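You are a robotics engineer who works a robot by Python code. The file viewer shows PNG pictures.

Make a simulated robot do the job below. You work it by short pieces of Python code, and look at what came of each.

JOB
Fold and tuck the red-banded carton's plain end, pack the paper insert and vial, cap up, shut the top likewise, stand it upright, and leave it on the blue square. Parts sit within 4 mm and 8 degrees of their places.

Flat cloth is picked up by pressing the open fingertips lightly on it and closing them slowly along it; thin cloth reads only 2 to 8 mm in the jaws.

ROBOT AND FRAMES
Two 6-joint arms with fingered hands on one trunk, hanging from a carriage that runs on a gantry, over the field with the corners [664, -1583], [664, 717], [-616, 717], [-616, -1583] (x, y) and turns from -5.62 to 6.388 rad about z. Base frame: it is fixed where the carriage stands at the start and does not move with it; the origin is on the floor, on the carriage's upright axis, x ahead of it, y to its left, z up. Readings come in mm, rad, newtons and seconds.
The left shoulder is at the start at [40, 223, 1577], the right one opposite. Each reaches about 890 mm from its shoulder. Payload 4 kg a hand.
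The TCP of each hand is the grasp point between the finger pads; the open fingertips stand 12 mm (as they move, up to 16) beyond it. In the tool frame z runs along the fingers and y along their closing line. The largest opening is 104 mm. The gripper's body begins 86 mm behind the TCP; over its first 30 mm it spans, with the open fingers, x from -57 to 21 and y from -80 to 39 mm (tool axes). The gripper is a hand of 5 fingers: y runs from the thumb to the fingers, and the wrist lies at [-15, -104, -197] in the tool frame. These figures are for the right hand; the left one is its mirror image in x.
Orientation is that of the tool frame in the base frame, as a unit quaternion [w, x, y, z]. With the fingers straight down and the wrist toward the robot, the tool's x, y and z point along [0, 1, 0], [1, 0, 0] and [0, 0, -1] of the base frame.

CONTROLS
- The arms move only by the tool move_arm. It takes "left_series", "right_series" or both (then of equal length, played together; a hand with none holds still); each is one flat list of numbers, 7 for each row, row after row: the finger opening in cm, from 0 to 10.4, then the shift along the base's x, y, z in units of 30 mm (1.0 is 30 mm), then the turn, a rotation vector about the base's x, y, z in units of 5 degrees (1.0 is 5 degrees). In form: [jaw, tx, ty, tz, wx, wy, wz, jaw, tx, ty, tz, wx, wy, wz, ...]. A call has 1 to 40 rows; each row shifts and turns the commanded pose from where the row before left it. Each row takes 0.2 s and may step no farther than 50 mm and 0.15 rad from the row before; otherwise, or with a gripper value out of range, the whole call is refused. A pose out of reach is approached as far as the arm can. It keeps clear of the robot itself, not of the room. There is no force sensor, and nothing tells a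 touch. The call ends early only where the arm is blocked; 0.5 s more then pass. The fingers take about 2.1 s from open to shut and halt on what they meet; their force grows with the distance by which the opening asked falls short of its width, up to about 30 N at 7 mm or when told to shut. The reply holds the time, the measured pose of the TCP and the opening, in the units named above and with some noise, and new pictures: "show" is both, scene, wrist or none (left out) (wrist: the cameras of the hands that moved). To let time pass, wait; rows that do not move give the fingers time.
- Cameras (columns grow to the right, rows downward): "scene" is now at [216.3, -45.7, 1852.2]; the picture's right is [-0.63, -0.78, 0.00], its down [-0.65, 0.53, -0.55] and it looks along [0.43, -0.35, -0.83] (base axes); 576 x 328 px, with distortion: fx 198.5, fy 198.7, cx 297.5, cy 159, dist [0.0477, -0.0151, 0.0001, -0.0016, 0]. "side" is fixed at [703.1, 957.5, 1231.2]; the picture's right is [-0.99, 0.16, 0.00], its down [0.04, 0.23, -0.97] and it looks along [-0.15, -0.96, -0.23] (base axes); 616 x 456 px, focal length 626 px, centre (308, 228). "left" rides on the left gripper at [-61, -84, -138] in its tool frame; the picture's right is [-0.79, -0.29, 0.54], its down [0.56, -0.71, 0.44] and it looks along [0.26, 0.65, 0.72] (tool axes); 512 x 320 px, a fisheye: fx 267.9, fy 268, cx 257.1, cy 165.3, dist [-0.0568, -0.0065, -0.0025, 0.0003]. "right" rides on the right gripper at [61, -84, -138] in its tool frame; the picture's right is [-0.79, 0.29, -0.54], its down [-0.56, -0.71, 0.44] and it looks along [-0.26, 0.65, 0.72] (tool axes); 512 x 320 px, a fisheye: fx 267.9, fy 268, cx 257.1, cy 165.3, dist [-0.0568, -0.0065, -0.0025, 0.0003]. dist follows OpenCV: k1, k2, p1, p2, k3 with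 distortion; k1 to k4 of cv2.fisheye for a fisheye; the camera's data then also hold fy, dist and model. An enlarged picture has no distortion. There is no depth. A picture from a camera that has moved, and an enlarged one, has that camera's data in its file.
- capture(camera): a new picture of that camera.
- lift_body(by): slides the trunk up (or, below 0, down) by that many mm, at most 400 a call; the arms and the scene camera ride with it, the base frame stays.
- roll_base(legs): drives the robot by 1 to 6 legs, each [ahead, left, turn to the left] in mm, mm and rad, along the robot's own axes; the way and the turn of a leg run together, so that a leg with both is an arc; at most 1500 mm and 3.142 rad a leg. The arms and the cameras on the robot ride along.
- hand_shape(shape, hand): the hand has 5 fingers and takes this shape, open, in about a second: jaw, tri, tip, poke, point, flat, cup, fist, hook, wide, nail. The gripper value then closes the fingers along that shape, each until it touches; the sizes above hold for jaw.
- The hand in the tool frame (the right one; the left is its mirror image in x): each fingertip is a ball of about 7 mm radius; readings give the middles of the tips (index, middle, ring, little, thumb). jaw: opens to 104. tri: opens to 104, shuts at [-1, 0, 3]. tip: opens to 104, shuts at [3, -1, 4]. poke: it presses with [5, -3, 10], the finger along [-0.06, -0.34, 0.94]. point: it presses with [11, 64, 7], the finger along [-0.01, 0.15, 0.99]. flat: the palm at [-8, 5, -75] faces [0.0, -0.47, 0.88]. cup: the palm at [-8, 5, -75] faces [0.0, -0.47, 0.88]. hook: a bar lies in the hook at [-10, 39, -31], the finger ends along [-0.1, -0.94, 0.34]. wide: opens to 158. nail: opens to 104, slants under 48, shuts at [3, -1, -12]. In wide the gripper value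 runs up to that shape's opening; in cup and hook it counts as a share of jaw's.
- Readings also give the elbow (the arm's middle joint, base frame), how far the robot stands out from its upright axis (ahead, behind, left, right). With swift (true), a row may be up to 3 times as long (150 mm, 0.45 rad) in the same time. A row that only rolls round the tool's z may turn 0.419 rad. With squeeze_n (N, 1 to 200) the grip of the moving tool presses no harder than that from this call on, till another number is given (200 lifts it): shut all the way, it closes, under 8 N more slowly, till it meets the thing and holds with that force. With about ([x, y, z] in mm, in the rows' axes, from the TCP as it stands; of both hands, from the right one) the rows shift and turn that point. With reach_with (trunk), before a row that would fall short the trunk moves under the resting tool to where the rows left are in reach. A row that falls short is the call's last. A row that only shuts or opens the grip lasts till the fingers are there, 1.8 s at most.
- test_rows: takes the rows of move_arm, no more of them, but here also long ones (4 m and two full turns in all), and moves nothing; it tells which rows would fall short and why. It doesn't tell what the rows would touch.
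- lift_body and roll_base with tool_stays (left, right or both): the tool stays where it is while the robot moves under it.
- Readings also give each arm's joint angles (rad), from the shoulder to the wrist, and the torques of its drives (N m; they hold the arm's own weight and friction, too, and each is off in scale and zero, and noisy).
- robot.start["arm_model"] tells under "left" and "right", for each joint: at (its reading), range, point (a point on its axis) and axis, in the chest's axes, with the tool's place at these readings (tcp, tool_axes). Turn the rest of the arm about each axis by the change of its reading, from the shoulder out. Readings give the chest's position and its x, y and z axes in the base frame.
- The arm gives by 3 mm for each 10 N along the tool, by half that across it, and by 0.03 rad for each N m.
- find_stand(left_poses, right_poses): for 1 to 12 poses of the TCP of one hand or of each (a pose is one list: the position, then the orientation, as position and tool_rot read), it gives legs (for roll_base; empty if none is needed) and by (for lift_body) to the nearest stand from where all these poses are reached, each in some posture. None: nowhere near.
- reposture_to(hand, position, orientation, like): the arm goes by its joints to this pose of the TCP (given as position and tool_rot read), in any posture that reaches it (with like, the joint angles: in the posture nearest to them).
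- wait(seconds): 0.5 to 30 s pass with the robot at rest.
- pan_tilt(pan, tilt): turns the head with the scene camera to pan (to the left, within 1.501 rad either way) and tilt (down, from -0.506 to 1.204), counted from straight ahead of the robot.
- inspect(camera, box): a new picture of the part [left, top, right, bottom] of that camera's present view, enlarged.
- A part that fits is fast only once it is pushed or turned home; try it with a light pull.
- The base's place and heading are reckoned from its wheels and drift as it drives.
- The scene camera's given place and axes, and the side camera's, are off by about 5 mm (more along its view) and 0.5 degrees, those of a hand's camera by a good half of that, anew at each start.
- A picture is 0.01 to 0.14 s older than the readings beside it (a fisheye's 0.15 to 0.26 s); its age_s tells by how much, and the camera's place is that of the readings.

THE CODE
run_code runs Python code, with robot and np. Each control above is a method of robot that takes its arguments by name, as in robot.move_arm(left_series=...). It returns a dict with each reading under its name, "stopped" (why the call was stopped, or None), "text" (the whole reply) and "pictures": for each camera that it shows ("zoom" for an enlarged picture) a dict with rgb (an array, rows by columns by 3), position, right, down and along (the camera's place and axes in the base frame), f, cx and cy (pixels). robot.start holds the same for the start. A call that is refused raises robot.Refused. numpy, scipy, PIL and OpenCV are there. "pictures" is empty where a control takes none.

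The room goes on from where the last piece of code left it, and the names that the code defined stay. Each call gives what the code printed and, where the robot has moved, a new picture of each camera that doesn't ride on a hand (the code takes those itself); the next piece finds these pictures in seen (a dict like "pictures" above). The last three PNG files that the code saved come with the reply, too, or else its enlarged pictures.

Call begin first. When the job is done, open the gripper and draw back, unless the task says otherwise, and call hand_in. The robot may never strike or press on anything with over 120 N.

Request:
begin()

```text
The code runs in /workdir/runs/start0.
clock: 0.0
left_position: [612.3, 105.7, 991.5]
left_tool_rot: [0.001, 0.707, 0.707, 0.0]
left_gripper_width: 103.8
left_shape: jaw
left_fingertips: [[-10.9, 58.7, 2.6], [10.1, 59.3, 4.4], [31.2, 59.0, -0.4], [55.3, 54.6, -18.2], [-0.4, -58.4, 2.1]]
left_joint angles: [0.459, -0.281, 0.0, 0.792, -0.466, -0.653, 0.326]
left_joint torques: [17.09, -5.81, -0.5, 5.93, -0.81, 0.55, 0.03]
left_elbow: [214.9, 129.1, 1293.1]
right_position: [350.3, -350.4, 1087.9]
right_tool_rot: [0.0, 0.707, 0.707, 0.0]
right_gripper_width: 103.5
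right_shape: jaw
right_fingertips: [[11.1, 58.3, 3.5], [-10.3, 59.5, 2.7], [-31.4, 59.0, 0.7], [-54.6, 55.4, -18.4], [0.3, -59.2, 2.0]]
right_joint angles: [-0.457, 0.415, 0.0, 2.142, 0.216, -1.016, 0.26]
right_joint torques: [2.36, 5.58, 0.55, 7.59, -0.95, 0.79, 0.02]
right_elbow: [-73.1, -360.1, 1284.2]
trunk travel left (down, up): [-750.0, 50.0]
robot x, y, heading: [-0.2, 3.6, -0.003]
stands out: [690.0, 135.0, 292.0, 431.0]
chest position: [-0.3, 0.2, 1576.9]
chest axes: [[1.0, 0.0, 0.0], [0.0, 1.0, 0.0], [0.0, 0.0, 1.0]]
head pan, tilt: [-0.682, 0.986]
at 0 s; pictures: scene, side
```

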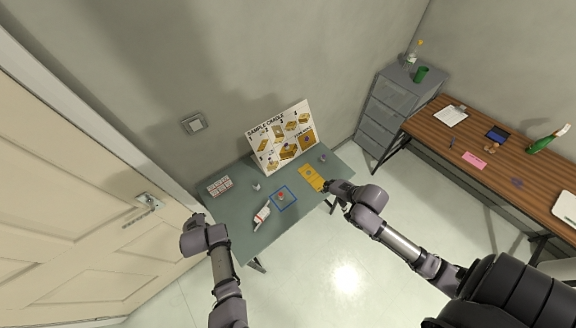

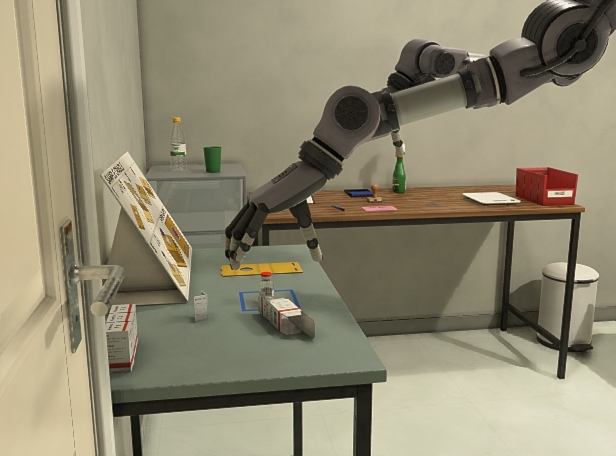

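```python
import cv2, json
from PIL import Image
def save(p,name):
    Image.fromarray(p['rgb']).save(name)
print(robot.start.keys())
print(robot.start['arm_model'])
r=robot.inspect(camera='scene',box=[190,90,370,270]); save(r['pictures']['zoom'],'a.png'); print(r['text'])
r=robot.inspect(camera='scene',box=[235,90,335,180]); save(r['pictures']['zoom'],'b.png')
r=robot.inspect(camera='side',box=[180,240,340,360]); save(r['pictures']['zoom'],'c.png')
print({k:v for k,v in r['pictures']['zoom'].items() if k!='rgb'})
```

```text
dict_keys(['stopped', 'text', 'clock', 'left_position', 'left_tool_rot', 'left_gripper_width', 'left_shape', 'left_fingertips', 'left_joint angles', 'left_joint torques', 'left_elbow', 'right_position', 'right_tool_rot', 'right_gripper_width', 'right_shape', 'right_fingertips', 'right_joint angles', 'right_joint torques', 'right_elbow', 'trunk travel left (down, up)', 'robot x, y, heading', 'stands out', 'chest position', 'chest axes', 'head pan, tilt', 'pictures', 'arm_model'])
{'left': {'at': [0.45867, -0.28117, 0.0, 0.79308, -0.466, -0.65223, 0.3269], 'range': [[-1.15192, 2.96706], [-0.40143, 2.56563], [0.0, 0.0], [0.03491, 2.51327], [-2.86234, 2.86234], [-2.00713, 2.00713], [-3.00197, 3.00197]], 'point': [[40.0, 152.4, 0.0], [40.0, 223.0, 0.0], [83.9, 194.3, -88.9], [213.5, 127.5, -283.0], [296.3, 102.2, -339.6], [509.2, 120.6, -388.2], [542.3, 120.6, -432.1]], 'axis': [[0.0, -1.0, 0.0], [0.8966, 0.0, 0.4428], [0.0, 0.0, 0.0], [-0.1229, -0.9607, 0.2489], [-0.9373, 0.1948, 0.289], [-0.2563, -0.9471, -0.1931], [-0.6017, 0.0, 0.7987]], 'slides': [False, False, False, False, False, False, False], 'tcp': [613.6, 105.6, -585.4], 'tool_axes': [[-0.0002, 1.0, -0.0001], [1.0, 0.0002, -0.0001], [-0.0001, -0.0001, -1.0]]}, 'right': {'at': [-0.4564, 0.41626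, 0.0, 2.14134, 0.21694, -1.01491, 0.2597], 'range': [[-1.15192, 2.96706], [-0.40143, 2.56563], [0.0, 0.0], [0.03491, 2.51327], [-2.86234, 2.86234], [-2.00713, 2.00713], [-3.00197, 3.00197]], 'point': [[40.0, -152.3, 0.0], [40.0, -223.0, 0.0], [-1.6, -264.7, -84.7], [-71.6, -362.1, -295.8], [29.0, -350.8, -316.8], [246.3, -365.5, -291.9], [279.4, -365.5, -335.9]], 'axis': [[0.0, -1.0, 0.0], [-0.8976, 0.0, 0.4408], [0.0, 0.0, 0.0], [0.1782, -0.9146, 0.3629], [0.9732, 0.2184, 0.0724], [0.2053, -0.9664, 0.1545], [0.6016, 0.0001, -0.7988]], 'slides': [False, False, False, False, False, False, False], 'tcp': [350.7, -350.4, -489.2], 'tool_axes': [[-0.0003, 1.0, -0.0001], [1.0, 0.0003, -0.0002], [-0.0002, -0.0001, -1.0]]}}
1.84 times; it has an f, cx and cy of its own
{'position': array([ 703.1,  957.5, 1231.2]), 'right': array([-0.9873,  0.1589,  0.    ]), 'down': array([ 0.0364,  0.2262, -0.9734]), 'along': array([-0.1547, -0.961 , -0.2291]), 'f': 2380.4, 'cx': 490.4, 'cy': -45.6, 'age_s': 0.048}
at 0 s; pictures: a.png, b.png, c.png
```

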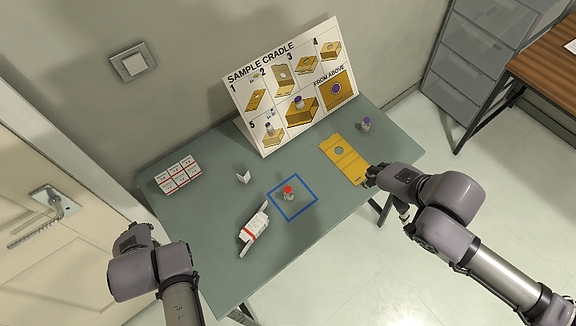

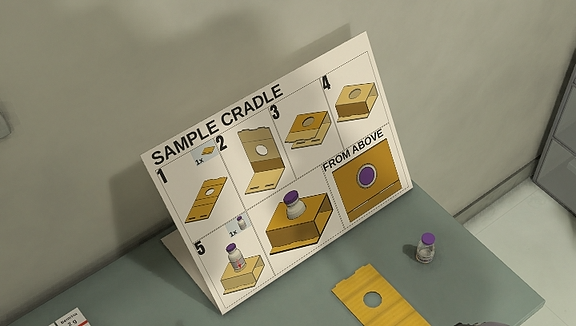

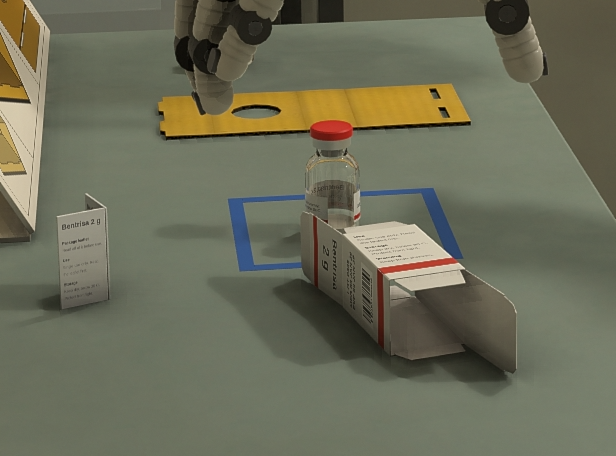

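```python
r=robot.inspect(camera='side',box=[250,280,325,345]); save(r['pictures']['zoom'],'a.png'); zs=r['pictures']['zoom']
r=robot.inspect(camera='scene',box=[240,185,300,240]); save(r['pictures']['zoom'],'b.png'); zc=r['pictures']['zoom']
r=robot.capture(camera='left'); save(r['pictures']['left'],'c.png'); pl=r['pictures']['left']
for p in (zs,zc,pl): print({k:v for k,v in p.items() if k!='rgb'}, p['rgb'].shape)
```

```text
{'position': array([ 703.1,  957.5, 1231.2]), 'right': array([-0.9873,  0.1589,  0.    ]), 'down': array([ 0.0364,  0.2262, -0.9734]), 'along': array([-0.1547, -0.961 , -0.2291]), 'f': 4394.6, 'cx': 451.8, 'cy': -364.8, 'age_s': 0.048} (456, 616, 3)
{'position': array([ 216.3,  -45.7, 1852.2]), 'right': array([-0.6301, -0.7765,  0.    ]), 'down': array([-0.6476,  0.5255, -0.5518]), 'along': array([ 0.4285, -0.3477, -0.834 ]), 'f': 1188.6, 'cx': 451.3, 'cy': -154.7, 'age_s': 0.047} (326, 576, 3)
{'position': array([ 528.9,   44.8, 1126.9]), 'right': array([-0.2874, -0.7888, -0.5433]), 'down': array([-0.7066,  0.5577, -0.4357]), 'along': array([ 0.6467,  0.2587, -0.7176]), 'f': 267.9, 'cx': 257.1, 'cy': 165.3, 'fy': 268.0, 'dist': array([-0.0568, -0.0065, -0.0025,  0.0003]), 'model': 'fisheye', 'age_s': 0.205} (320, 512, 3)
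at 0 s; pictures: a.png, b.png, c.png
```

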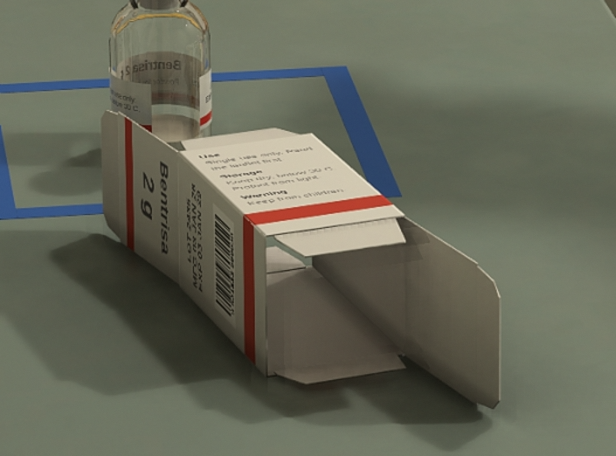

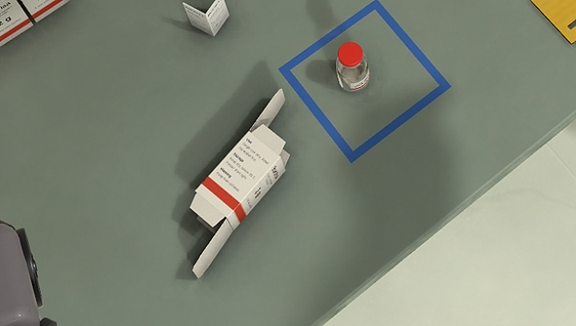

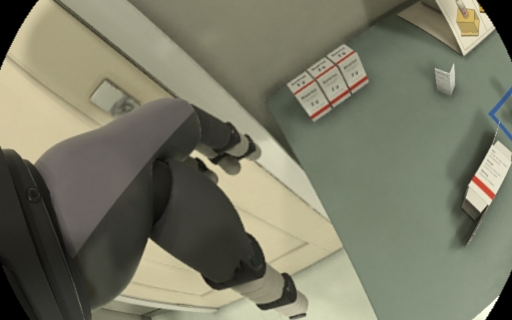

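```python
r=robot.inspect(camera='side',box=[90,290,170,380]); save(r['pictures']['zoom'],'a.png')
r=robot.inspect(camera='scene',box=[195,165,245,205]); save(r['pictures']['zoom'],'b.png')
r=robot.inspect(camera='left',box=[275,30,385,130]); save(r['pictures']['zoom'],'c.png')
```

```text
at 0 s; pictures: a.png, b.png, c.png
```

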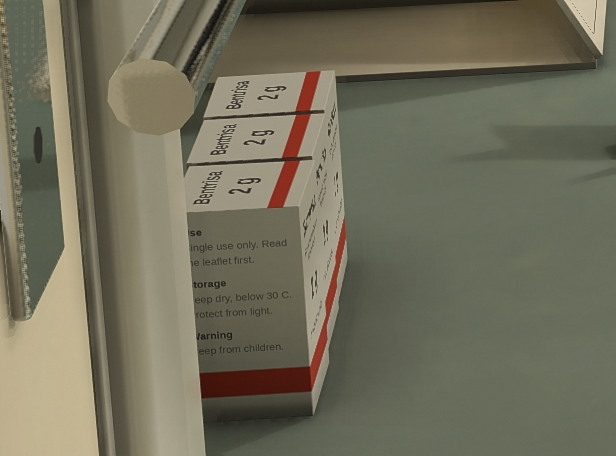

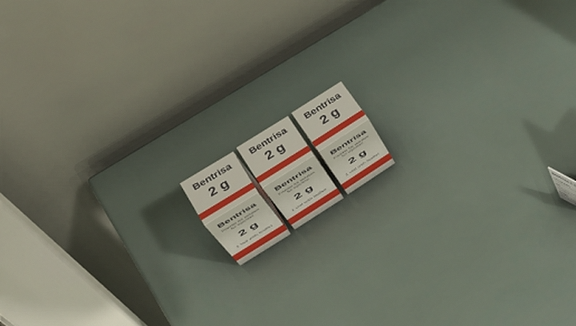

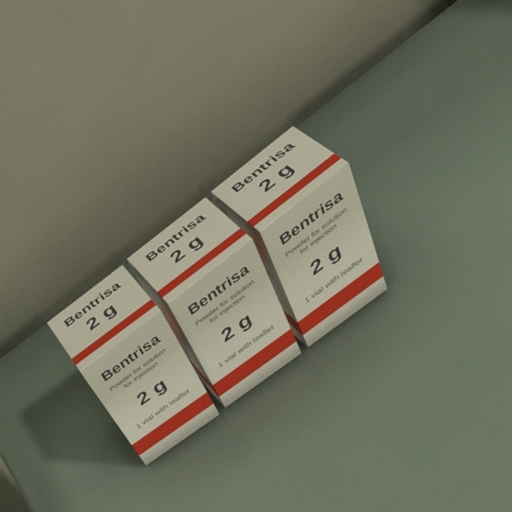

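```python
from scipy.spatial.transform import Rotation as Rot
from scipy.optimize import least_squares
np.set_printoptions(precision=2,suppress=True,linewidth=150)
def camR(p): return np.array([p['right'],p['down'],p['along']],float)
def ray(p,uv):
    u,v=uv; fy=p.get('fy',p['f'])
    if 'dist' in p and p['dist'] is not None:
        K=np.array([[p['f'],0,p['cx']],[0,fy,p['cy']],[0,0,1.]])
        pt=np.array([[[u,v]]],float)
        if p.get('model')=='fisheye': xy=cv2.fisheye.undistortPoints(pt,K,np.array(p['dist'],float))[0,0]
        else: xy=cv2.undistortPoints(pt,K,np.array(p['dist'],float))[0,0]
    else: xy=np.array([(u-p['cx'])/p['f'],(v-p['cy'])/fy])
    d=camR(p).T@np.array([xy[0],xy[1],1.]); return np.array(p['position'],float), d/np.linalg.norm(d)
def proj(p,X):
    X=np.atleast_2d(np.array(X,float)); c=(X-np.array(p['position']))@camR(p).T
    fy=p.get('fy',p['f']); K=np.array([[p['f'],0,p['cx']],[0,fy,p['cy']],[0,0,1.]])
    if 'dist' in p and p['dist'] is not None:
        if p.get('model')=='fisheye': o=cv2.fisheye.projectPoints(c[None],np.zeros(3),np.zeros(3),K,np.array(p['dist'],float))[0].reshape(-1,2)
        else: o=cv2.projectPoints(c,np.zeros(3),np.zeros(3),K,np.array(p['dist'],float))[0].reshape(-1,2)
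    else: o=np.c_[p['f']*c[:,0]/c[:,2]+p['cx'],fy*c[:,1]/c[:,2]+p['cy']]
    return o
def onz(p,uv,z):
    o,d=ray(p,uv); return o+d*(z-o[2])/d[2]
def tri(*obs):
    A=np.zeros((3,3));b=np.zeros(3);L=[]
    for p,uv in obs:
        o,d=ray(p,uv);M=np.eye(3)-np.outer(d,d);A+=M;b+=M@o;L.append((o,M))
    X=np.linalg.solve(A,b); return X,np.array([np.linalg.norm(M@(X-o)) for o,M in L])
r=robot.inspect(camera='side',box=[180,240,340,360]); zs1=r['pictures']['zoom']
for a,b in [((229,198),(378,-2)),((240,271),(278,69)),((463,259),(352,162)),((432,188),(451,86)),((331,127),(350,53))]:
    print(tri((zs1,a),(zc,b)))
print('carton')
for n,a,b in [('bot-back-up',(254,230),(191,206)),('bot-front-up',(402,215),(234,229)),('top-back-up',(183,147),(251,131)),('top-front-up',(312,133),(283,157)),('botlid tip up',(498,285),(195,277)),('toplid tip',(105,111),(281,88))]:
    print(n,tri((zs,a),(zc,b)))
```

```text
(array([ 654.38, -313.71,  798.1 ]), array([8.84, 8.84]))
(array([ 654.78, -195.79,  798.92]), array([8.5, 8.5]))
(array([ 539.6 , -196.68,  797.62]), array([8.32, 8.32]))
(array([ 539.83, -311.87,  797.57]), array([8.11, 8.11]))
(array([ 602.28, -246.19,  857.35]), array([8.19, 8.19]))
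carton
bot-back-up (array([589.49, -63.81, 838.63]), array([1.21, 1.21]))
bot-front-up (array([550.73, -81.43, 833.96]), array([2.19, 2.19]))
top-back-up (array([ 605.9 , -138.71,  837.3 ]), array([7.97, 7.97]))
top-front-up (array([ 570.02, -147.47,  835.67]), array([7.4, 7.4]))
botlid tip up (array([536.19, -34.1 , 833.4 ]), array([4.27, 4.27]))
toplid tip (array([ 623.34, -182.47,  833.39]), array([8.49, 8.49]))
at 0 s; pictures: 011_zoom.png
```

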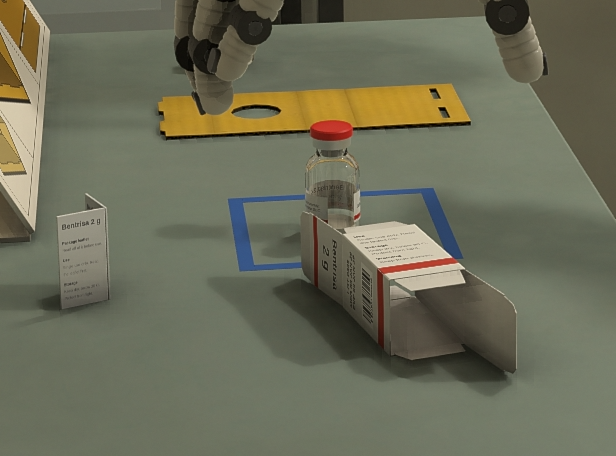

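```python
AM=robot.start['arm_model']
S=dict(robot.start)
def q2R(q): return Rot.from_quat([q[1],q[2],q[3],q[0]]).as_matrix()
def R2q(R):
    q=Rot.from_matrix(R).as_quat(); return [float(q[3]),float(q[0]),float(q[1]),float(q[2])]
def rv(ax,deg):
    ax=np.array(ax,float); return Rot.from_rotvec(ax/np.linalg.norm(ax)*np.radians(deg)).as_matrix()
def unit(v):
    v=np.array(v,float); return v/np.linalg.norm(v)
def Rzy(z,y):
    z=unit(z); y=np.array(y,float); y=unit(y-z*(y@z)); return np.c_[np.cross(y,z),y,z]
def fk(h,q,pts=False):
    m=AM[h]; R=np.eye(3); t=np.zeros(3); P=[]
    for i in range(7):
        p=np.array(m['point'][i]); P.append(R@p+t)
        a=np.array(m['axis'][i])
        if np.linalg.norm(a)<.5: continue
        Ri=Rot.from_rotvec(a/np.linalg.norm(a)*(q[i]-m['at'][i])).as_matrix()
        t=t+R@(p-Ri@p); R=R@Ri
    T=R@np.array(m['tcp'])+t; RT=R@np.array(m['tool_axes']).T
    return (T,RT,np.array(P)) if pts else (T,RT)
IDX=[0,1,3,4,5,6]
def ik(h,pos,R,chest=None,CR=None,q0=None,n=1):
    chest=np.array(S['chest position']) if chest is None else np.array(chest,float)
    CR=np.array(S['chest axes']).T if CR is None else CR
    p=CR.T@(np.array(pos)-chest); Rc=CR.T@R
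    rg=np.array(AM[h]['range'])[IDX]
    def f(x):
        q=np.zeros(7);q[IDX]=x;T,RT=fk(h,q)
        return np.r_[(T-p)/200,Rot.from_matrix(RT@Rc.T).as_rotvec()]
    out=[];rng=np.random.default_rng(0)
    for k in range(n):
        x0=np.array(S[h+'_joint angles'] if q0 is None else q0)[IDX] if k==0 else rng.uniform(rg[:,0],rg[:,1])
        x0=np.clip(x0,rg[:,0]+1e-3,rg[:,1]-1e-3)
        s=least_squares(f,x0,bounds=(rg[:,0],rg[:,1]),max_nfev=60)
        q=np.zeros(7);q[IDX]=s.x; e=np.linalg.norm(s.fun)
        mg=np.min(np.minimum(s.x-rg[:,0],rg[:,1]-s.x))
        if n==1: return q,e,mg
        if e<2e-3 and not any(np.abs(q-o[0]).max()<.05 for o in out): out.append((q,e,mg))
    return out
R0=Rzy([0,0,-1],[1,0,0])
for h in ('left','right'):
    print(fk(h,S[h+'_joint angles']))
sc=robot.start['pictures']['scene']
for n,uv in [('tbl',(240,265)),('tbl',(355,172)),('tbl',(193,190))]: print(n,onz(sc,uv,798))
print('insert',onz(zc,(214,36),798))
for ch in [(0,-150,1400),(100,-150,1400),(150,-150,1300),(150,-150,1400)]:
  for h in ('left','right'):
    print(ch,h,ik(h,[580,-100,850],R0,chest=ch))
```

```text
(array([ 613.33,  105.75, -585.73]), array([[ 0.,  1., -0.],
       [ 1., -0.,  0.],
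       [ 0., -0., -1.]]))
(array([ 350.28, -350.13, -489.32]), array([[ 0.,  1., -0.],
       [ 1., -0.,  0.],
       [ 0., -0., -1.]]))
tbl [467.54  94.19 798.  ]
tbl [ 463.78 -697.33  798.  ]
tbl [968.52 110.05 798.  ]
insert [ 730.98 -169.53  798.  ]
(0, -150, 1400) left (array([ 0.35, -0.4 ,  0.  ,  1.03, -0.52, -0.79,  0.27]), np.float64(0.047670368869597544), np.float64(5.551115123125783e-17))
(0, -150, 1400) right (array([ 0.74, -0.4 ,  0.  ,  0.03, -1.38, -0.37,  1.39]), np.float64(0.27286960479586886), np.float64(6.938893903907228e-18))
(100, -150, 1400) left (array([ 0.06, -0.4 ,  0.  ,  1.46, -0.25, -0.91, -0.04]), np.float64(0.22281793978186545), np.float64(5.551115123125783e-17))
(100, -150, 1400) right (array([ 0.18, -0.4 ,  0.  ,  1.25, -0.02, -0.89, -0.1 ]), np.float64(0.5063691378449936), np.float64(5.551115123125783e-17))
(150, -150, 1300) left (array([-0.03, -0.4 ,  0.  ,  1.93, -0.04, -1.33, -0.18]), np.float64(0.40557380865222276), np.float64(5.551115123125783e-17))
(150, -150, 1300) right (array([ 0.05, -0.4 ,  0.  ,  1.76,  0.16, -1.32, -0.18]), np.float64(0.6990509526084001), np.float64(5.551115123125783e-17))
(150, -150, 1400) left (array([-0.09, -0.4 ,  0.  ,  1.63, -0.13, -0.94, -0.15]), np.float64(0.2881487787432983), np.float64(5.551115123125783e-17))
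(150, -150, 1400) right (array([ 0.01, -0.4 ,  0.  ,  1.46,  0.1 , -0.92, -0.23]), np.float64(0.5728445158794516), np.float64(5.551115123125783e-17))
at 0 s; pictures: none, as the robot has not moved
```

```python
CMD={}
def upd(r):
    for k,v in r.items():
        if k not in('pictures',): S[k]=v
    if r.get('stopped'): print('STOPPED:',r['stopped'])
    return r
def pose(h): return np.array(S[h+'_position'],float), q2R(S[h+'_tool_rot'])
GR={'left':104.,'right':104.}
def sync(h=None):
    for k in ([h] if h else ['left','right']): CMD[k]=list(pose(k))
sync()
def rows_for(h,wps,step=25,astep=0.12):
    # wps: list of (pos,R,grip) ; None = keep
    p,R=CMD[h]; g=GR[h]; rows=[]
    for w in wps:
        p1=p if w[0] is None else np.array(w[0],float); R1=R if len(w)<2 or w[1] is None else w[1]; g1=g if len(w)<3 or w[2] is None else w[2]
        d=p1-p; a=Rot.from_matrix(R1@R.T).as_rotvec()
        n=max(1,int(np.ceil(np.linalg.norm(d)/step-1e-6)),int(np.ceil(np.linalg.norm(a)/astep-1e-6)))
        for i in range(n): rows.append([g1/10]+list(d/n/30)+list(np.degrees(a)/n/5))
        p,R,g=p1,R1,g1
    return rows
def apply_rows(h,rows):
    p,R=CMD[h]
    for r in rows:
        p=p+np.array(r[1:4])*30; R=Rot.from_rotvec(np.radians(np.array(r[4:7])*5)).as_matrix()@R; GR[h]=r[0]*10
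    CMD[h]=[p,R]
def report(h):
    p,R=pose(h); e=p-CMD[h][0]; ea=np.degrees(Rot.from_matrix(R@CMD[h][1].T).as_rotvec())
    print(h,'pos',p,'err',e,'aerr',ea,'w',S[h+'_gripper_width'],'q',np.array(S[h+'_joint angles'])[IDX])
def play(rowsd,show='none',quiet=False,**kw):
    n=max(len(v) for v in rowsd.values())
    for h in rowsd:
        while len(rowsd[h])<n: rowsd[h].append([rowsd[h][-1][0],0,0,0,0,0,0])
    for i in range(0,n,40):
        a={h+'_series':[float(x) for row in v[i:i+40] for x in row] for h,v in rowsd.items()}
        r=upd(robot.move_arm(**a,show=show if i+40>=n else 'none',**kw))
        for h,v in rowsd.items(): apply_rows(h,v[i:i+40])
        if r.get('stopped'):
            print(r['text'][:600]); 
            for h in rowsd: report(h); sync(h)
            raise RuntimeError('stopped')
    if not quiet:
        for h in rowsd: report(h)
    return r
def path(h,wps,step=25,astep=0.12,**kw): return play({h:rows_for(h,wps,step,astep)},**kw)
def go(h,p=None,R=None,g=None,**kw): return path(h,[(p,R,g)],**kw)
def rel(h,d,**kw): return go(h,CMD[h][0]+np.array(d,float),**kw)
def test(h,wps):
    rows=rows_for(h,wps,4000,3.0); r=robot.test_rows(**{h+'_series':[float(x) for row in rows for x in row]}); print(r['text'][:700]); return r
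def cap(c,name=None):
    r=robot.capture(camera=c); p=r['pictures'][c]
    if name: save(p,name)
    return p
def zoom(c,box,name=None):
    p=robot.inspect(camera=c,box=[int(round(b)) for b in box])['pictures']['zoom']
    if name: save(p,name)
    return p
def zat(c,X,half,name=None):
    p=cap(c); u,v=proj(p,X)[0]; H,W=p['rgb'].shape[:2]
    hx=half; hy=half if c in('left','right') else half*H/W
    u=np.clip(u,hx,W-hx); v=np.clip(v,hy,H-hy)
    return zoom(c,[u-hx,v-hy,u+hx,v+hy],name)
CAMP={'left':np.array([-61,-84,-138.]),'right':np.array([61,-84,-138.])}
CAMA={'left':unit([.26,.65,.72]),'right':unit([-.26,.65,.72])}
Rl=rv([0,0,1],-50)@R0
print(ik('left',[560,40,1020],Rl))
r=test('left',[([560,40,1020],Rl)])
print(r.keys())
```

```text
(array([ 0.39, -0.3 ,  0.  ,  1.13,  0.2 , -1.08, -0.87]), np.float64(2.4002036292651216e-14), np.float64(0.10189520601608992))
left hand would fall short: row 1 (row 1: the arm would meet the robot's body; short by 85.0 mm and 0.838 rad; another posture of the arm reaches the last pose; with reach_with the robot looks for a place from which the rows are in reach)
left fingertips at the last pose, as now bent (base frame): [[590.0, -12.0, 1016.0], [607.0, 1.0, 1016.0], [623.0, 15.0, 1020.0], [639.0, 33.0, 1038.0], [523.0, 85.0, 1018.0]]
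dict_keys(['stopped', 'text', 'left hand would fall short', 'left fingertips at the last pose, as now bent (base frame)', 'pictures'])
at 0 s; pictures: scene, side
```

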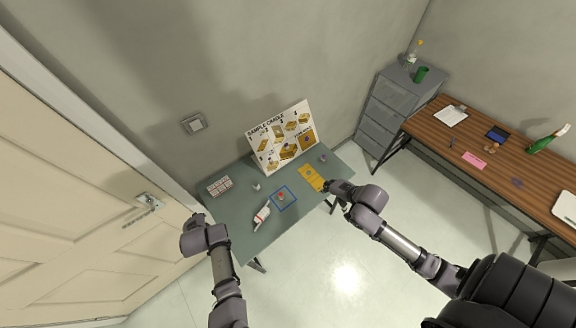

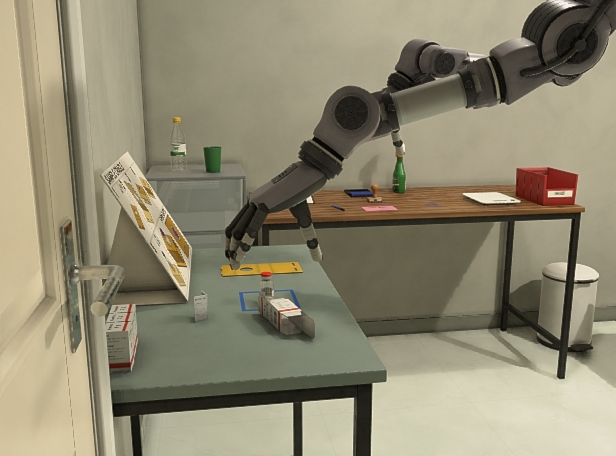

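```python
r=play({'left':rows_for('left',[([520,200,1260],None)],30),'right':rows_for('right',[([450,-330,1300],None)],30)})
r=upd(robot.roll_base(legs=[[0,-120,0]])); print(r['text'])
r=upd(robot.lift_body(by=-220)); print(r['text'])
r=upd(robot.pan_tilt(pan=0,tilt=1.0)); sync()
```

```text
STOPPED: stopped in row 2 (left hand): the arm was blocked; the commanded pose is now the measured one
clock: 0.9
left_position: [615.0, 108.9, 995.6]
left_tool_rot: [0.001, 0.706, 0.708, 0.003]
left_gripper_width: 103.8
left_shape: jaw
left_fingertips: [[-10.9, 58.7, 2.6], [10.1, 59.3, 4.4], [31.2, 59.0, -0.4], [55.3, 54.6, -18.2], [-0.4, -58.4, 2.1]]
left_joint angles: [0.452, -0.279, 0.0, 0.822, -0.456, -0.668, 0.311]
left_joint torques: [16.53, -6.82, -0.84, 5.83, -0.86, 0.58, 0.07]
left_elbow: [213.2, 128.5, 1290.4]
left hand out of reach, approached as far as the arm can: row 1 (row 1: the arm would meet the robot's body; short by 26.0 mm and 0.0 rad)
right_position: [358.2, -348.5, 1106.
left pos [615.  108.9 995.6] err [  95.   -91.1 -264.4] aerr [ 0.24 -0.24  0.16] w 103.8 q [ 0.45 -0.28  0.82 -0.46 -0.67  0.31]
right pos [ 358.2 -348.5 1106.2] err [ -91.8  -18.5 -193.8] aerr [0. 0. 0.] w 103.2 q [-0.43  0.43  2.18  0.23 -1.08  0.27]
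Traceback (most recent call last):
  File "code7", line 2, in <module>
    r=play({'left':rows_for('left',[([520,200,1260],None)],30),'right':rows_for('right',[([450,-330,1300],None)],30)})
  File "code6", line 42, in play
    raise RuntimeError('stopped')
RuntimeError: stopped
at 1 s; pictures: scene, side
```

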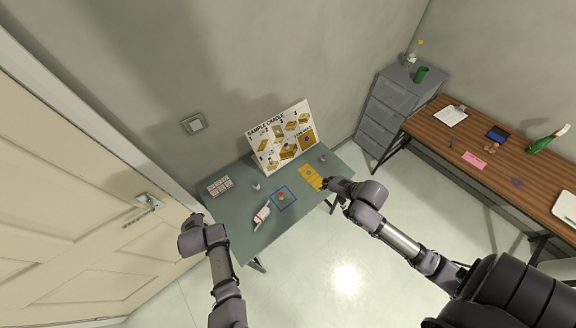

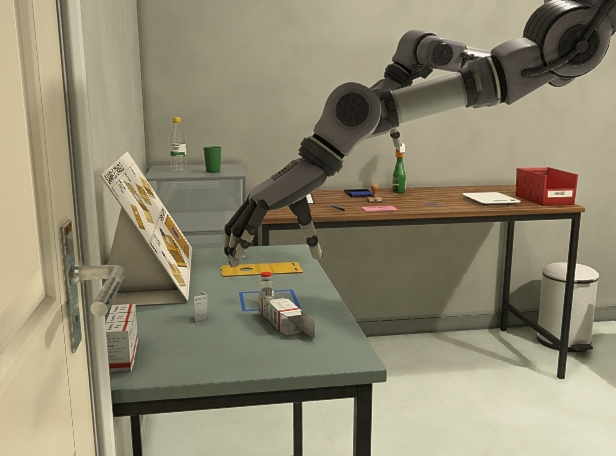

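```python
def okrows(h,rows):
    r=robot.test_rows(**{h+'_series':[float(x) for row in rows[:40] for x in row]})
    bad=r.get(h+' hand would fall short')
    return r['text'].split('\n')[0]
wl=[([605,190,1000],None),([520,260,1260],None)]
print(okrows('left',rows_for('left',wl,30)))
print(okrows('right',rows_for('right',[([450,-330,1300],None)],30)))
```

```text
every row is in reach
every row is in reach
at 1 s; pictures: scene, side
```

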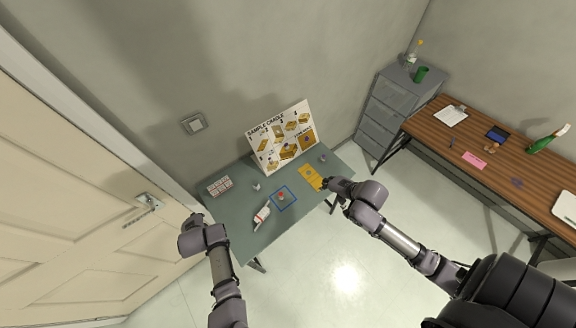

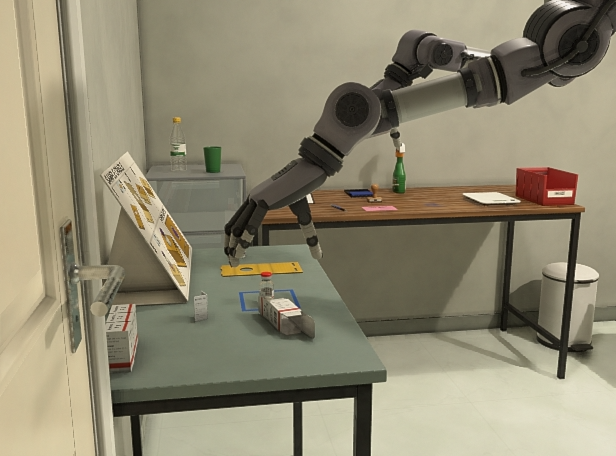

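```python
r=play({'left':rows_for('left',wl,30),'right':rows_for('right',[([450,-330,1300],None)],30)})
r=upd(robot.roll_base(legs=[[0,-120,0]]))
r=upd(robot.lift_body(by=-220))
r=upd(robot.pan_tilt(pan=0,tilt=1.0)); sync(); print(r['text'])
```

```text
left pos [ 521.1  261.6 1260.6] err [1.1 1.6 0.6] aerr [-0.16 -0.   -0.  ] w 103.7 q [ 0.32 -0.04  2.04 -0.04 -1.71 -0.02]
right pos [ 448.6 -332.  1299.9] err [-1.4 -2.  -0.1] aerr [0. 0. 0.] w 103.2 q [ 0.16  0.45  2.35  0.4  -1.8   0.31]
clock: 10.1
left_position: [519.4, 142.8, 1039.1]
left_tool_rot: [0.0, 0.706, 0.708, 0.002]
left_gripper_width: 103.7
left_shape: jaw
left_fingertips: [[-10.9, 58.7, 2.6], [10.1, 59.3, 4.4], [31.2, 59.0, -0.4], [55.3, 54.6, -18.2], [-0.4, -58.4, 2.1]]
left_joint angles: [0.316, -0.038, 0.0, 2.039, -0.04, -1.703, -0.017]
left_joint torques: [13.99, -0.67, -0.69, 4.85, -0.44, 0.56, 0.04]
left_elbow: [178.2, 89.3, 1041.8]
right_position: [449.8, -450.4, 1079.6]
right_tool_rot: [0.0, 0.706, 0.708, 0.0]
right_gripper_width: 103.2
right_shape: jaw
right_fingertips: [[11.1, 58.3, 3.5], [-10.3, 59.5, 2.7], [-31.4, 59.0, 0.7], [-54.6, 55.4, -18.4], [0.3, -59.2, 2.0]]
right_joint angles: [0.152, 0.443, 0.0, 2.347, 0.398, -1.792, 0.312]
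right_joint torques: [9.84, 5.87, 0.52, 5.55, -0.77, 0.77, 0.02]
right_elbow: [118.5, -492.6, 1054.4]
trunk travel left (down, up): [-530.0, 270.0]
robot x, y, heading: [-1.9, -118.7, 0.0]
stands out: [596.0, 94.0, 325.0, 441.0]
chest position: [-0.9, -120.7, 1357.1]
chest axes: [[1.0, 0.0018, 0.0], [-0.0018, 1.0, 0.0], [0.0, 0.0, 1.0]]
head pan, tilt: [-0.002, 0.998]
at 10 s; pictures: scene, side
```

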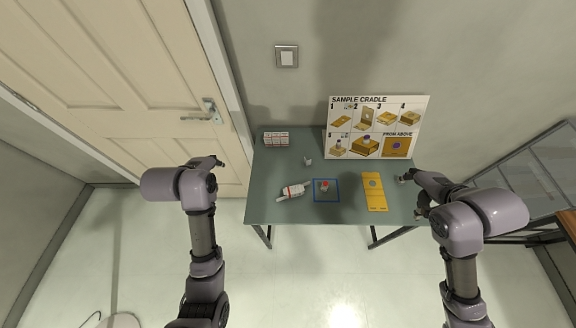

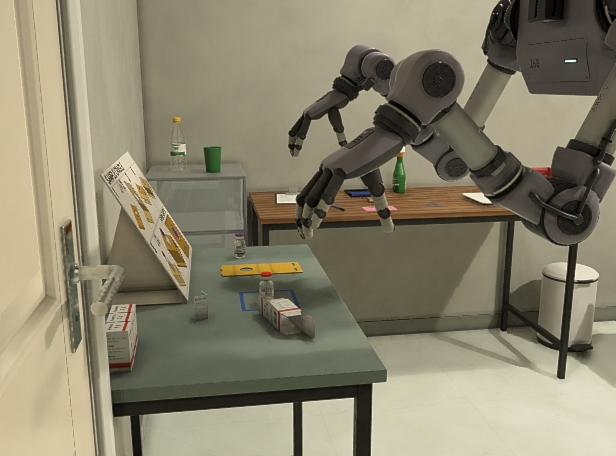

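```python
def safe(h,wps,step=25,astep=.12,**kw):
    rows=rows_for(h,wps,step,astep)
    t=okrows(h,rows if len(rows)<=40 else rows_for(h,wps,150,.45))
    if not t.startswith('every'): print(t); raise RuntimeError('unreachable')
    return play({h:rows},**kw)
def yaw(a): return rv([0,0,1],a)@R0
V={}
safe('left',[([560,30,940],yaw(-70))]); upd(robot.wait(seconds=.5))
V['L1']=cap('left','a.png')
V['L1z']=zat('left',[570,-90,820],70,'b.png')
```

```text
left pos [559.6  29.7 940.1] err [-0.4 -0.3  0.1] aerr [-0.34 -0.06  0.15] w 103.7 q [ 0.5  -0.05  1.5   0.56 -1.71 -1.04]
at 13 s; pictures: scene, side, a.png, b.png
```

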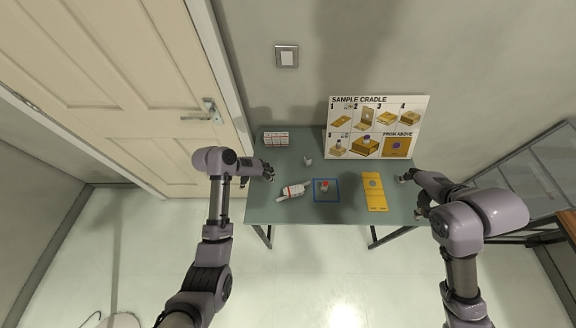

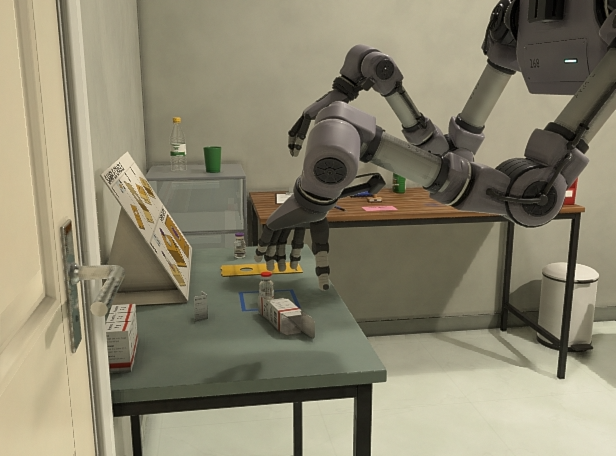

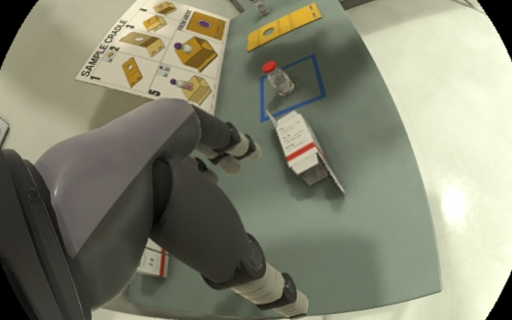

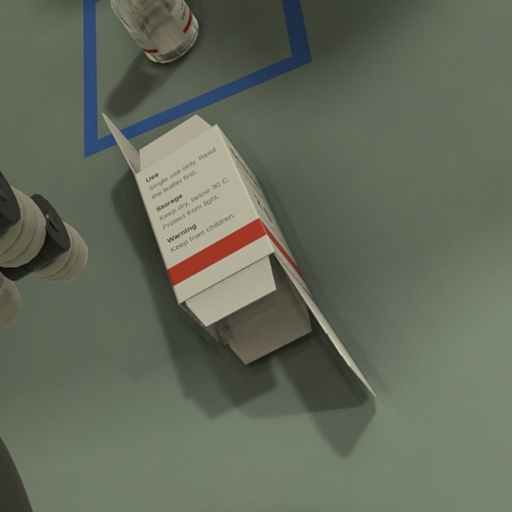

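```python
Rt=rv([0,0,1],-95)@rv([0,1,0],-35)@R0
print(Rt)
safe('left',[([590,10,880],Rt)]); upd(robot.wait(seconds=.5))
V['L2']=cap('left'); V['L2z']=zat('left',[565,-75,820],62,'a.png')
safe('left',[([560,60,1000],yaw(-60))])
safe('right',[([600,-250,960],yaw(70))]); upd(robot.wait(seconds=.5))
V['R1']=cap('right','b.png'); V['R1z']=zat('right',[575,-130,820],70,'c.png')
```

```text
[[ 1.   -0.07 -0.05]
 [-0.09 -0.82 -0.57]
 [ 0.    0.57 -0.82]]
left hand would fall short: row 6, 7 (row 6: the arm is stretched; short by 3.0 mm and 0.035 rad; the last pose is in reach with the trunk moved by -200.0 mm; with reach_with the robot looks for a place from which the rows are in reach)
Traceback (most recent call last):
  File "code11", line 4, in <module>
    safe('left',[([590,10,880],Rt)]); upd(robot.wait(seconds=.5))
    ~~~~^^^^^^^^^^^^^^^^^^^^^^^^^^^^
  File "code10", line 5, in safe
    if not t.startswith('every'): print(t); raise RuntimeError('unreachable')
                                            ^^^^^^^^^^^^^^^^^^^^^^^^^^^^^^^^^
RuntimeError: unreachable
at 13 s; pictures: scene, side
```

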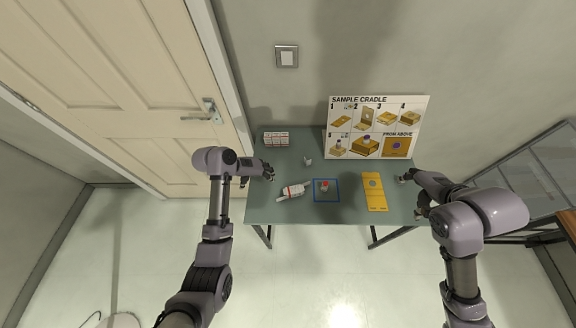

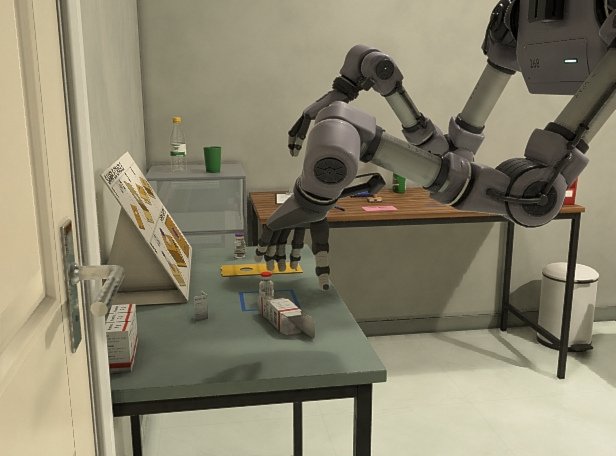

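```python
r=upd(robot.roll_base(legs=[[130,0,0]],tool_stays='left')); sync(); print(S['chest position'],S['robot x, y, heading'],S['chest axes'])
safe('left',[([590,10,880],Rt)]); upd(robot.wait(seconds=.5))
V['L2']=cap('left'); V['L2z']=zat('left',[565,-75,820],62,'a.png')
safe('left',[([600,100,1000],yaw(-60))])
safe('right',[([600,-250,960],yaw(70))]); upd(robot.wait(seconds=.5))
V['R1']=cap('right','b.png'); V['R1z']=zat('right',[575,-130,820],70,'c.png')
```

```text
[126.9, -118.9, 1357.1] [124.4, -124.4, 0.003] [[1.0, 0.0018, -0.0001], [-0.0018, 1.0, 0.0], [0.0001, 0.0, 1.0]]
left pos [591.2   9.2 880.8] err [ 1.2 -0.8  0.8] aerr [-0.1  -0.09 -0.26] w 103.7 q [ 0.35  0.18  1.28  1.43 -1.73 -1.56]
left pos [602.   98.  999.8] err [ 2.  -2.  -0.2] aerr [ 0.03 -0.11  0.38] w 103.7 q [ 0.26  0.17  2.04  0.75 -1.83 -0.68]
right pos [ 600.2 -249.3  962.3] err [0.2 0.7 2.3] aerr [ 0.    0.   -0.04] w 103.2 q [ 0.28 -0.15  1.9   0.47 -1.89 -0.98]
at 24 s; pictures: scene, side, a.png, b.png, c.png
```

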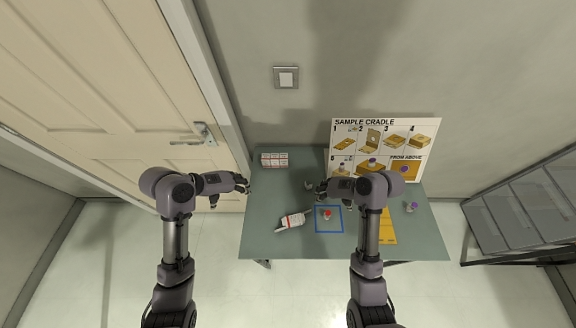

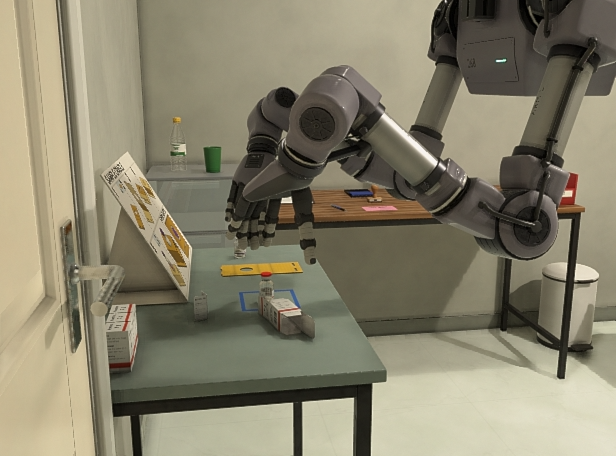

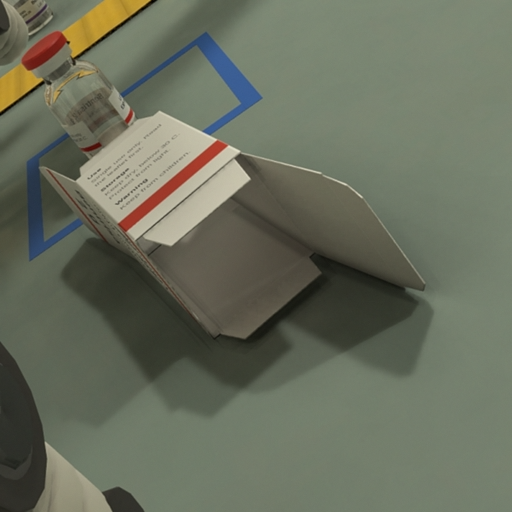

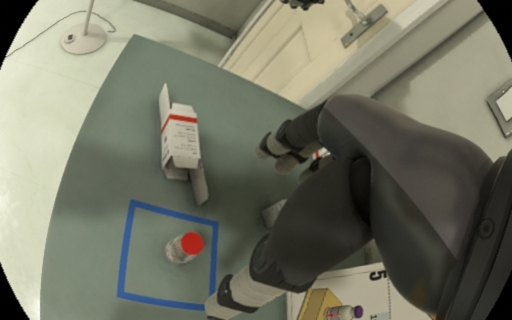

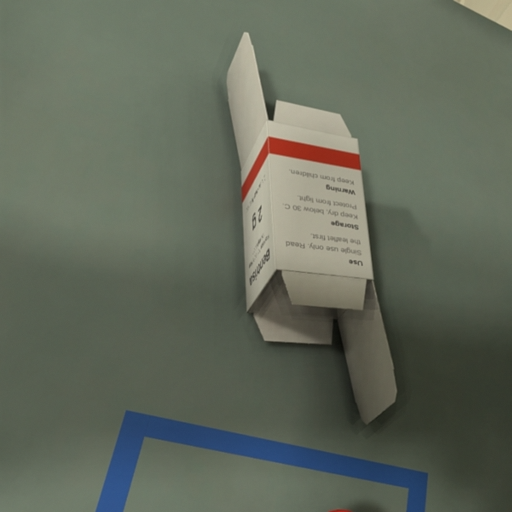

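```python
V['R1b']=zat('right',[600,-245,820],70,'a.png')
Rr=rv([0,0,1],30)@rv([0,1,0],-20)@R0
safe('right',[([630,-225,940],Rr)]); upd(robot.wait(seconds=.5))
V['R2']=cap('right'); V['R2z']=zat('right',[578,-110,820],75,'b.png'); V['R2i']=zat('right',[730,-160,825],40,'c.png')
save(V['R2'],'d.png')
```

```text
right hand would fall short: row 5, 6, 7 (row 5: the arm would meet the robot's body; short by 5.0 mm and 0.105 rad; another posture of the arm reaches the last pose; with reach_with the robot looks for a place from which the rows are in reach)
Traceback (most recent call last):
  File "code13", line 4, in <module>
    safe('right',[([630,-225,940],Rr)]); upd(robot.wait(seconds=.5))
    ~~~~^^^^^^^^^^^^^^^^^^^^^^^^^^^^^^^
  File "code10", line 5, in safe
    if not t.startswith('every'): print(t); raise RuntimeError('unreachable')
                                            ^^^^^^^^^^^^^^^^^^^^^^^^^^^^^^^^^
RuntimeError: unreachable
at 24 s; pictures: scene, side, a.png
```

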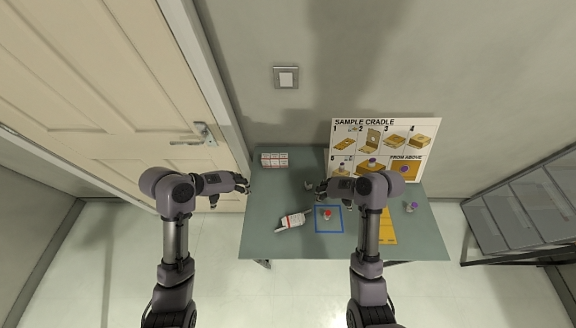

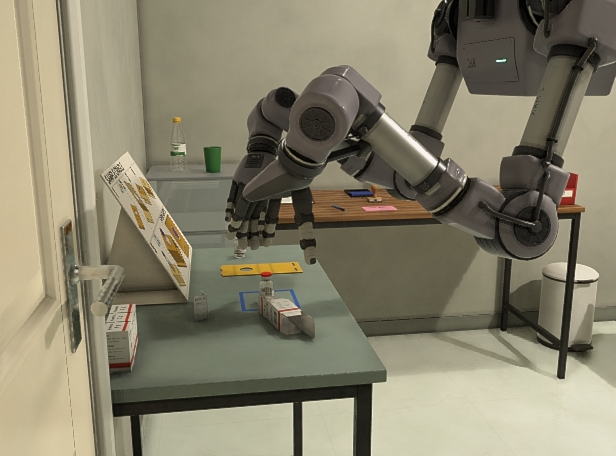

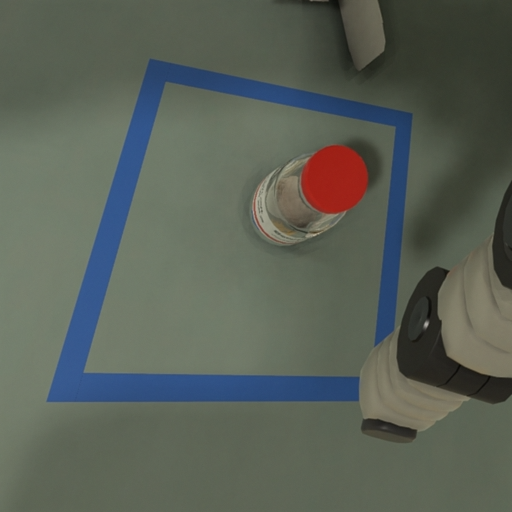

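```python
safe('right',[([600,-380,1020],yaw(60))])
safe('left',[([700,-30,930],yaw(-80))]); upd(robot.wait(seconds=.5))
V['L3']=cap('left','a.png'); V['L3i']=zat('left',[730,-165,825],40,'b.png'); V['L3z']=zat('left',[578,-110,820],70,'c.png')
```

```text
right pos [ 603.8 -379.7 1019.6] err [ 3.8  0.3 -0.4] aerr [-0.14 -0.08 -0.02] w 103.2 q [ 0.28  0.38  2.04  0.95 -1.78 -0.61]
left pos [701.9 -31.6 928.1] err [ 1.9 -1.6 -1.9] aerr [-0.03  0.34 -0.24] w 103.7 q [ 0.6  -0.17  1.28  0.48 -1.69 -1.2 ]
at 28 s; pictures: scene, side, a.png, b.png, c.png
```

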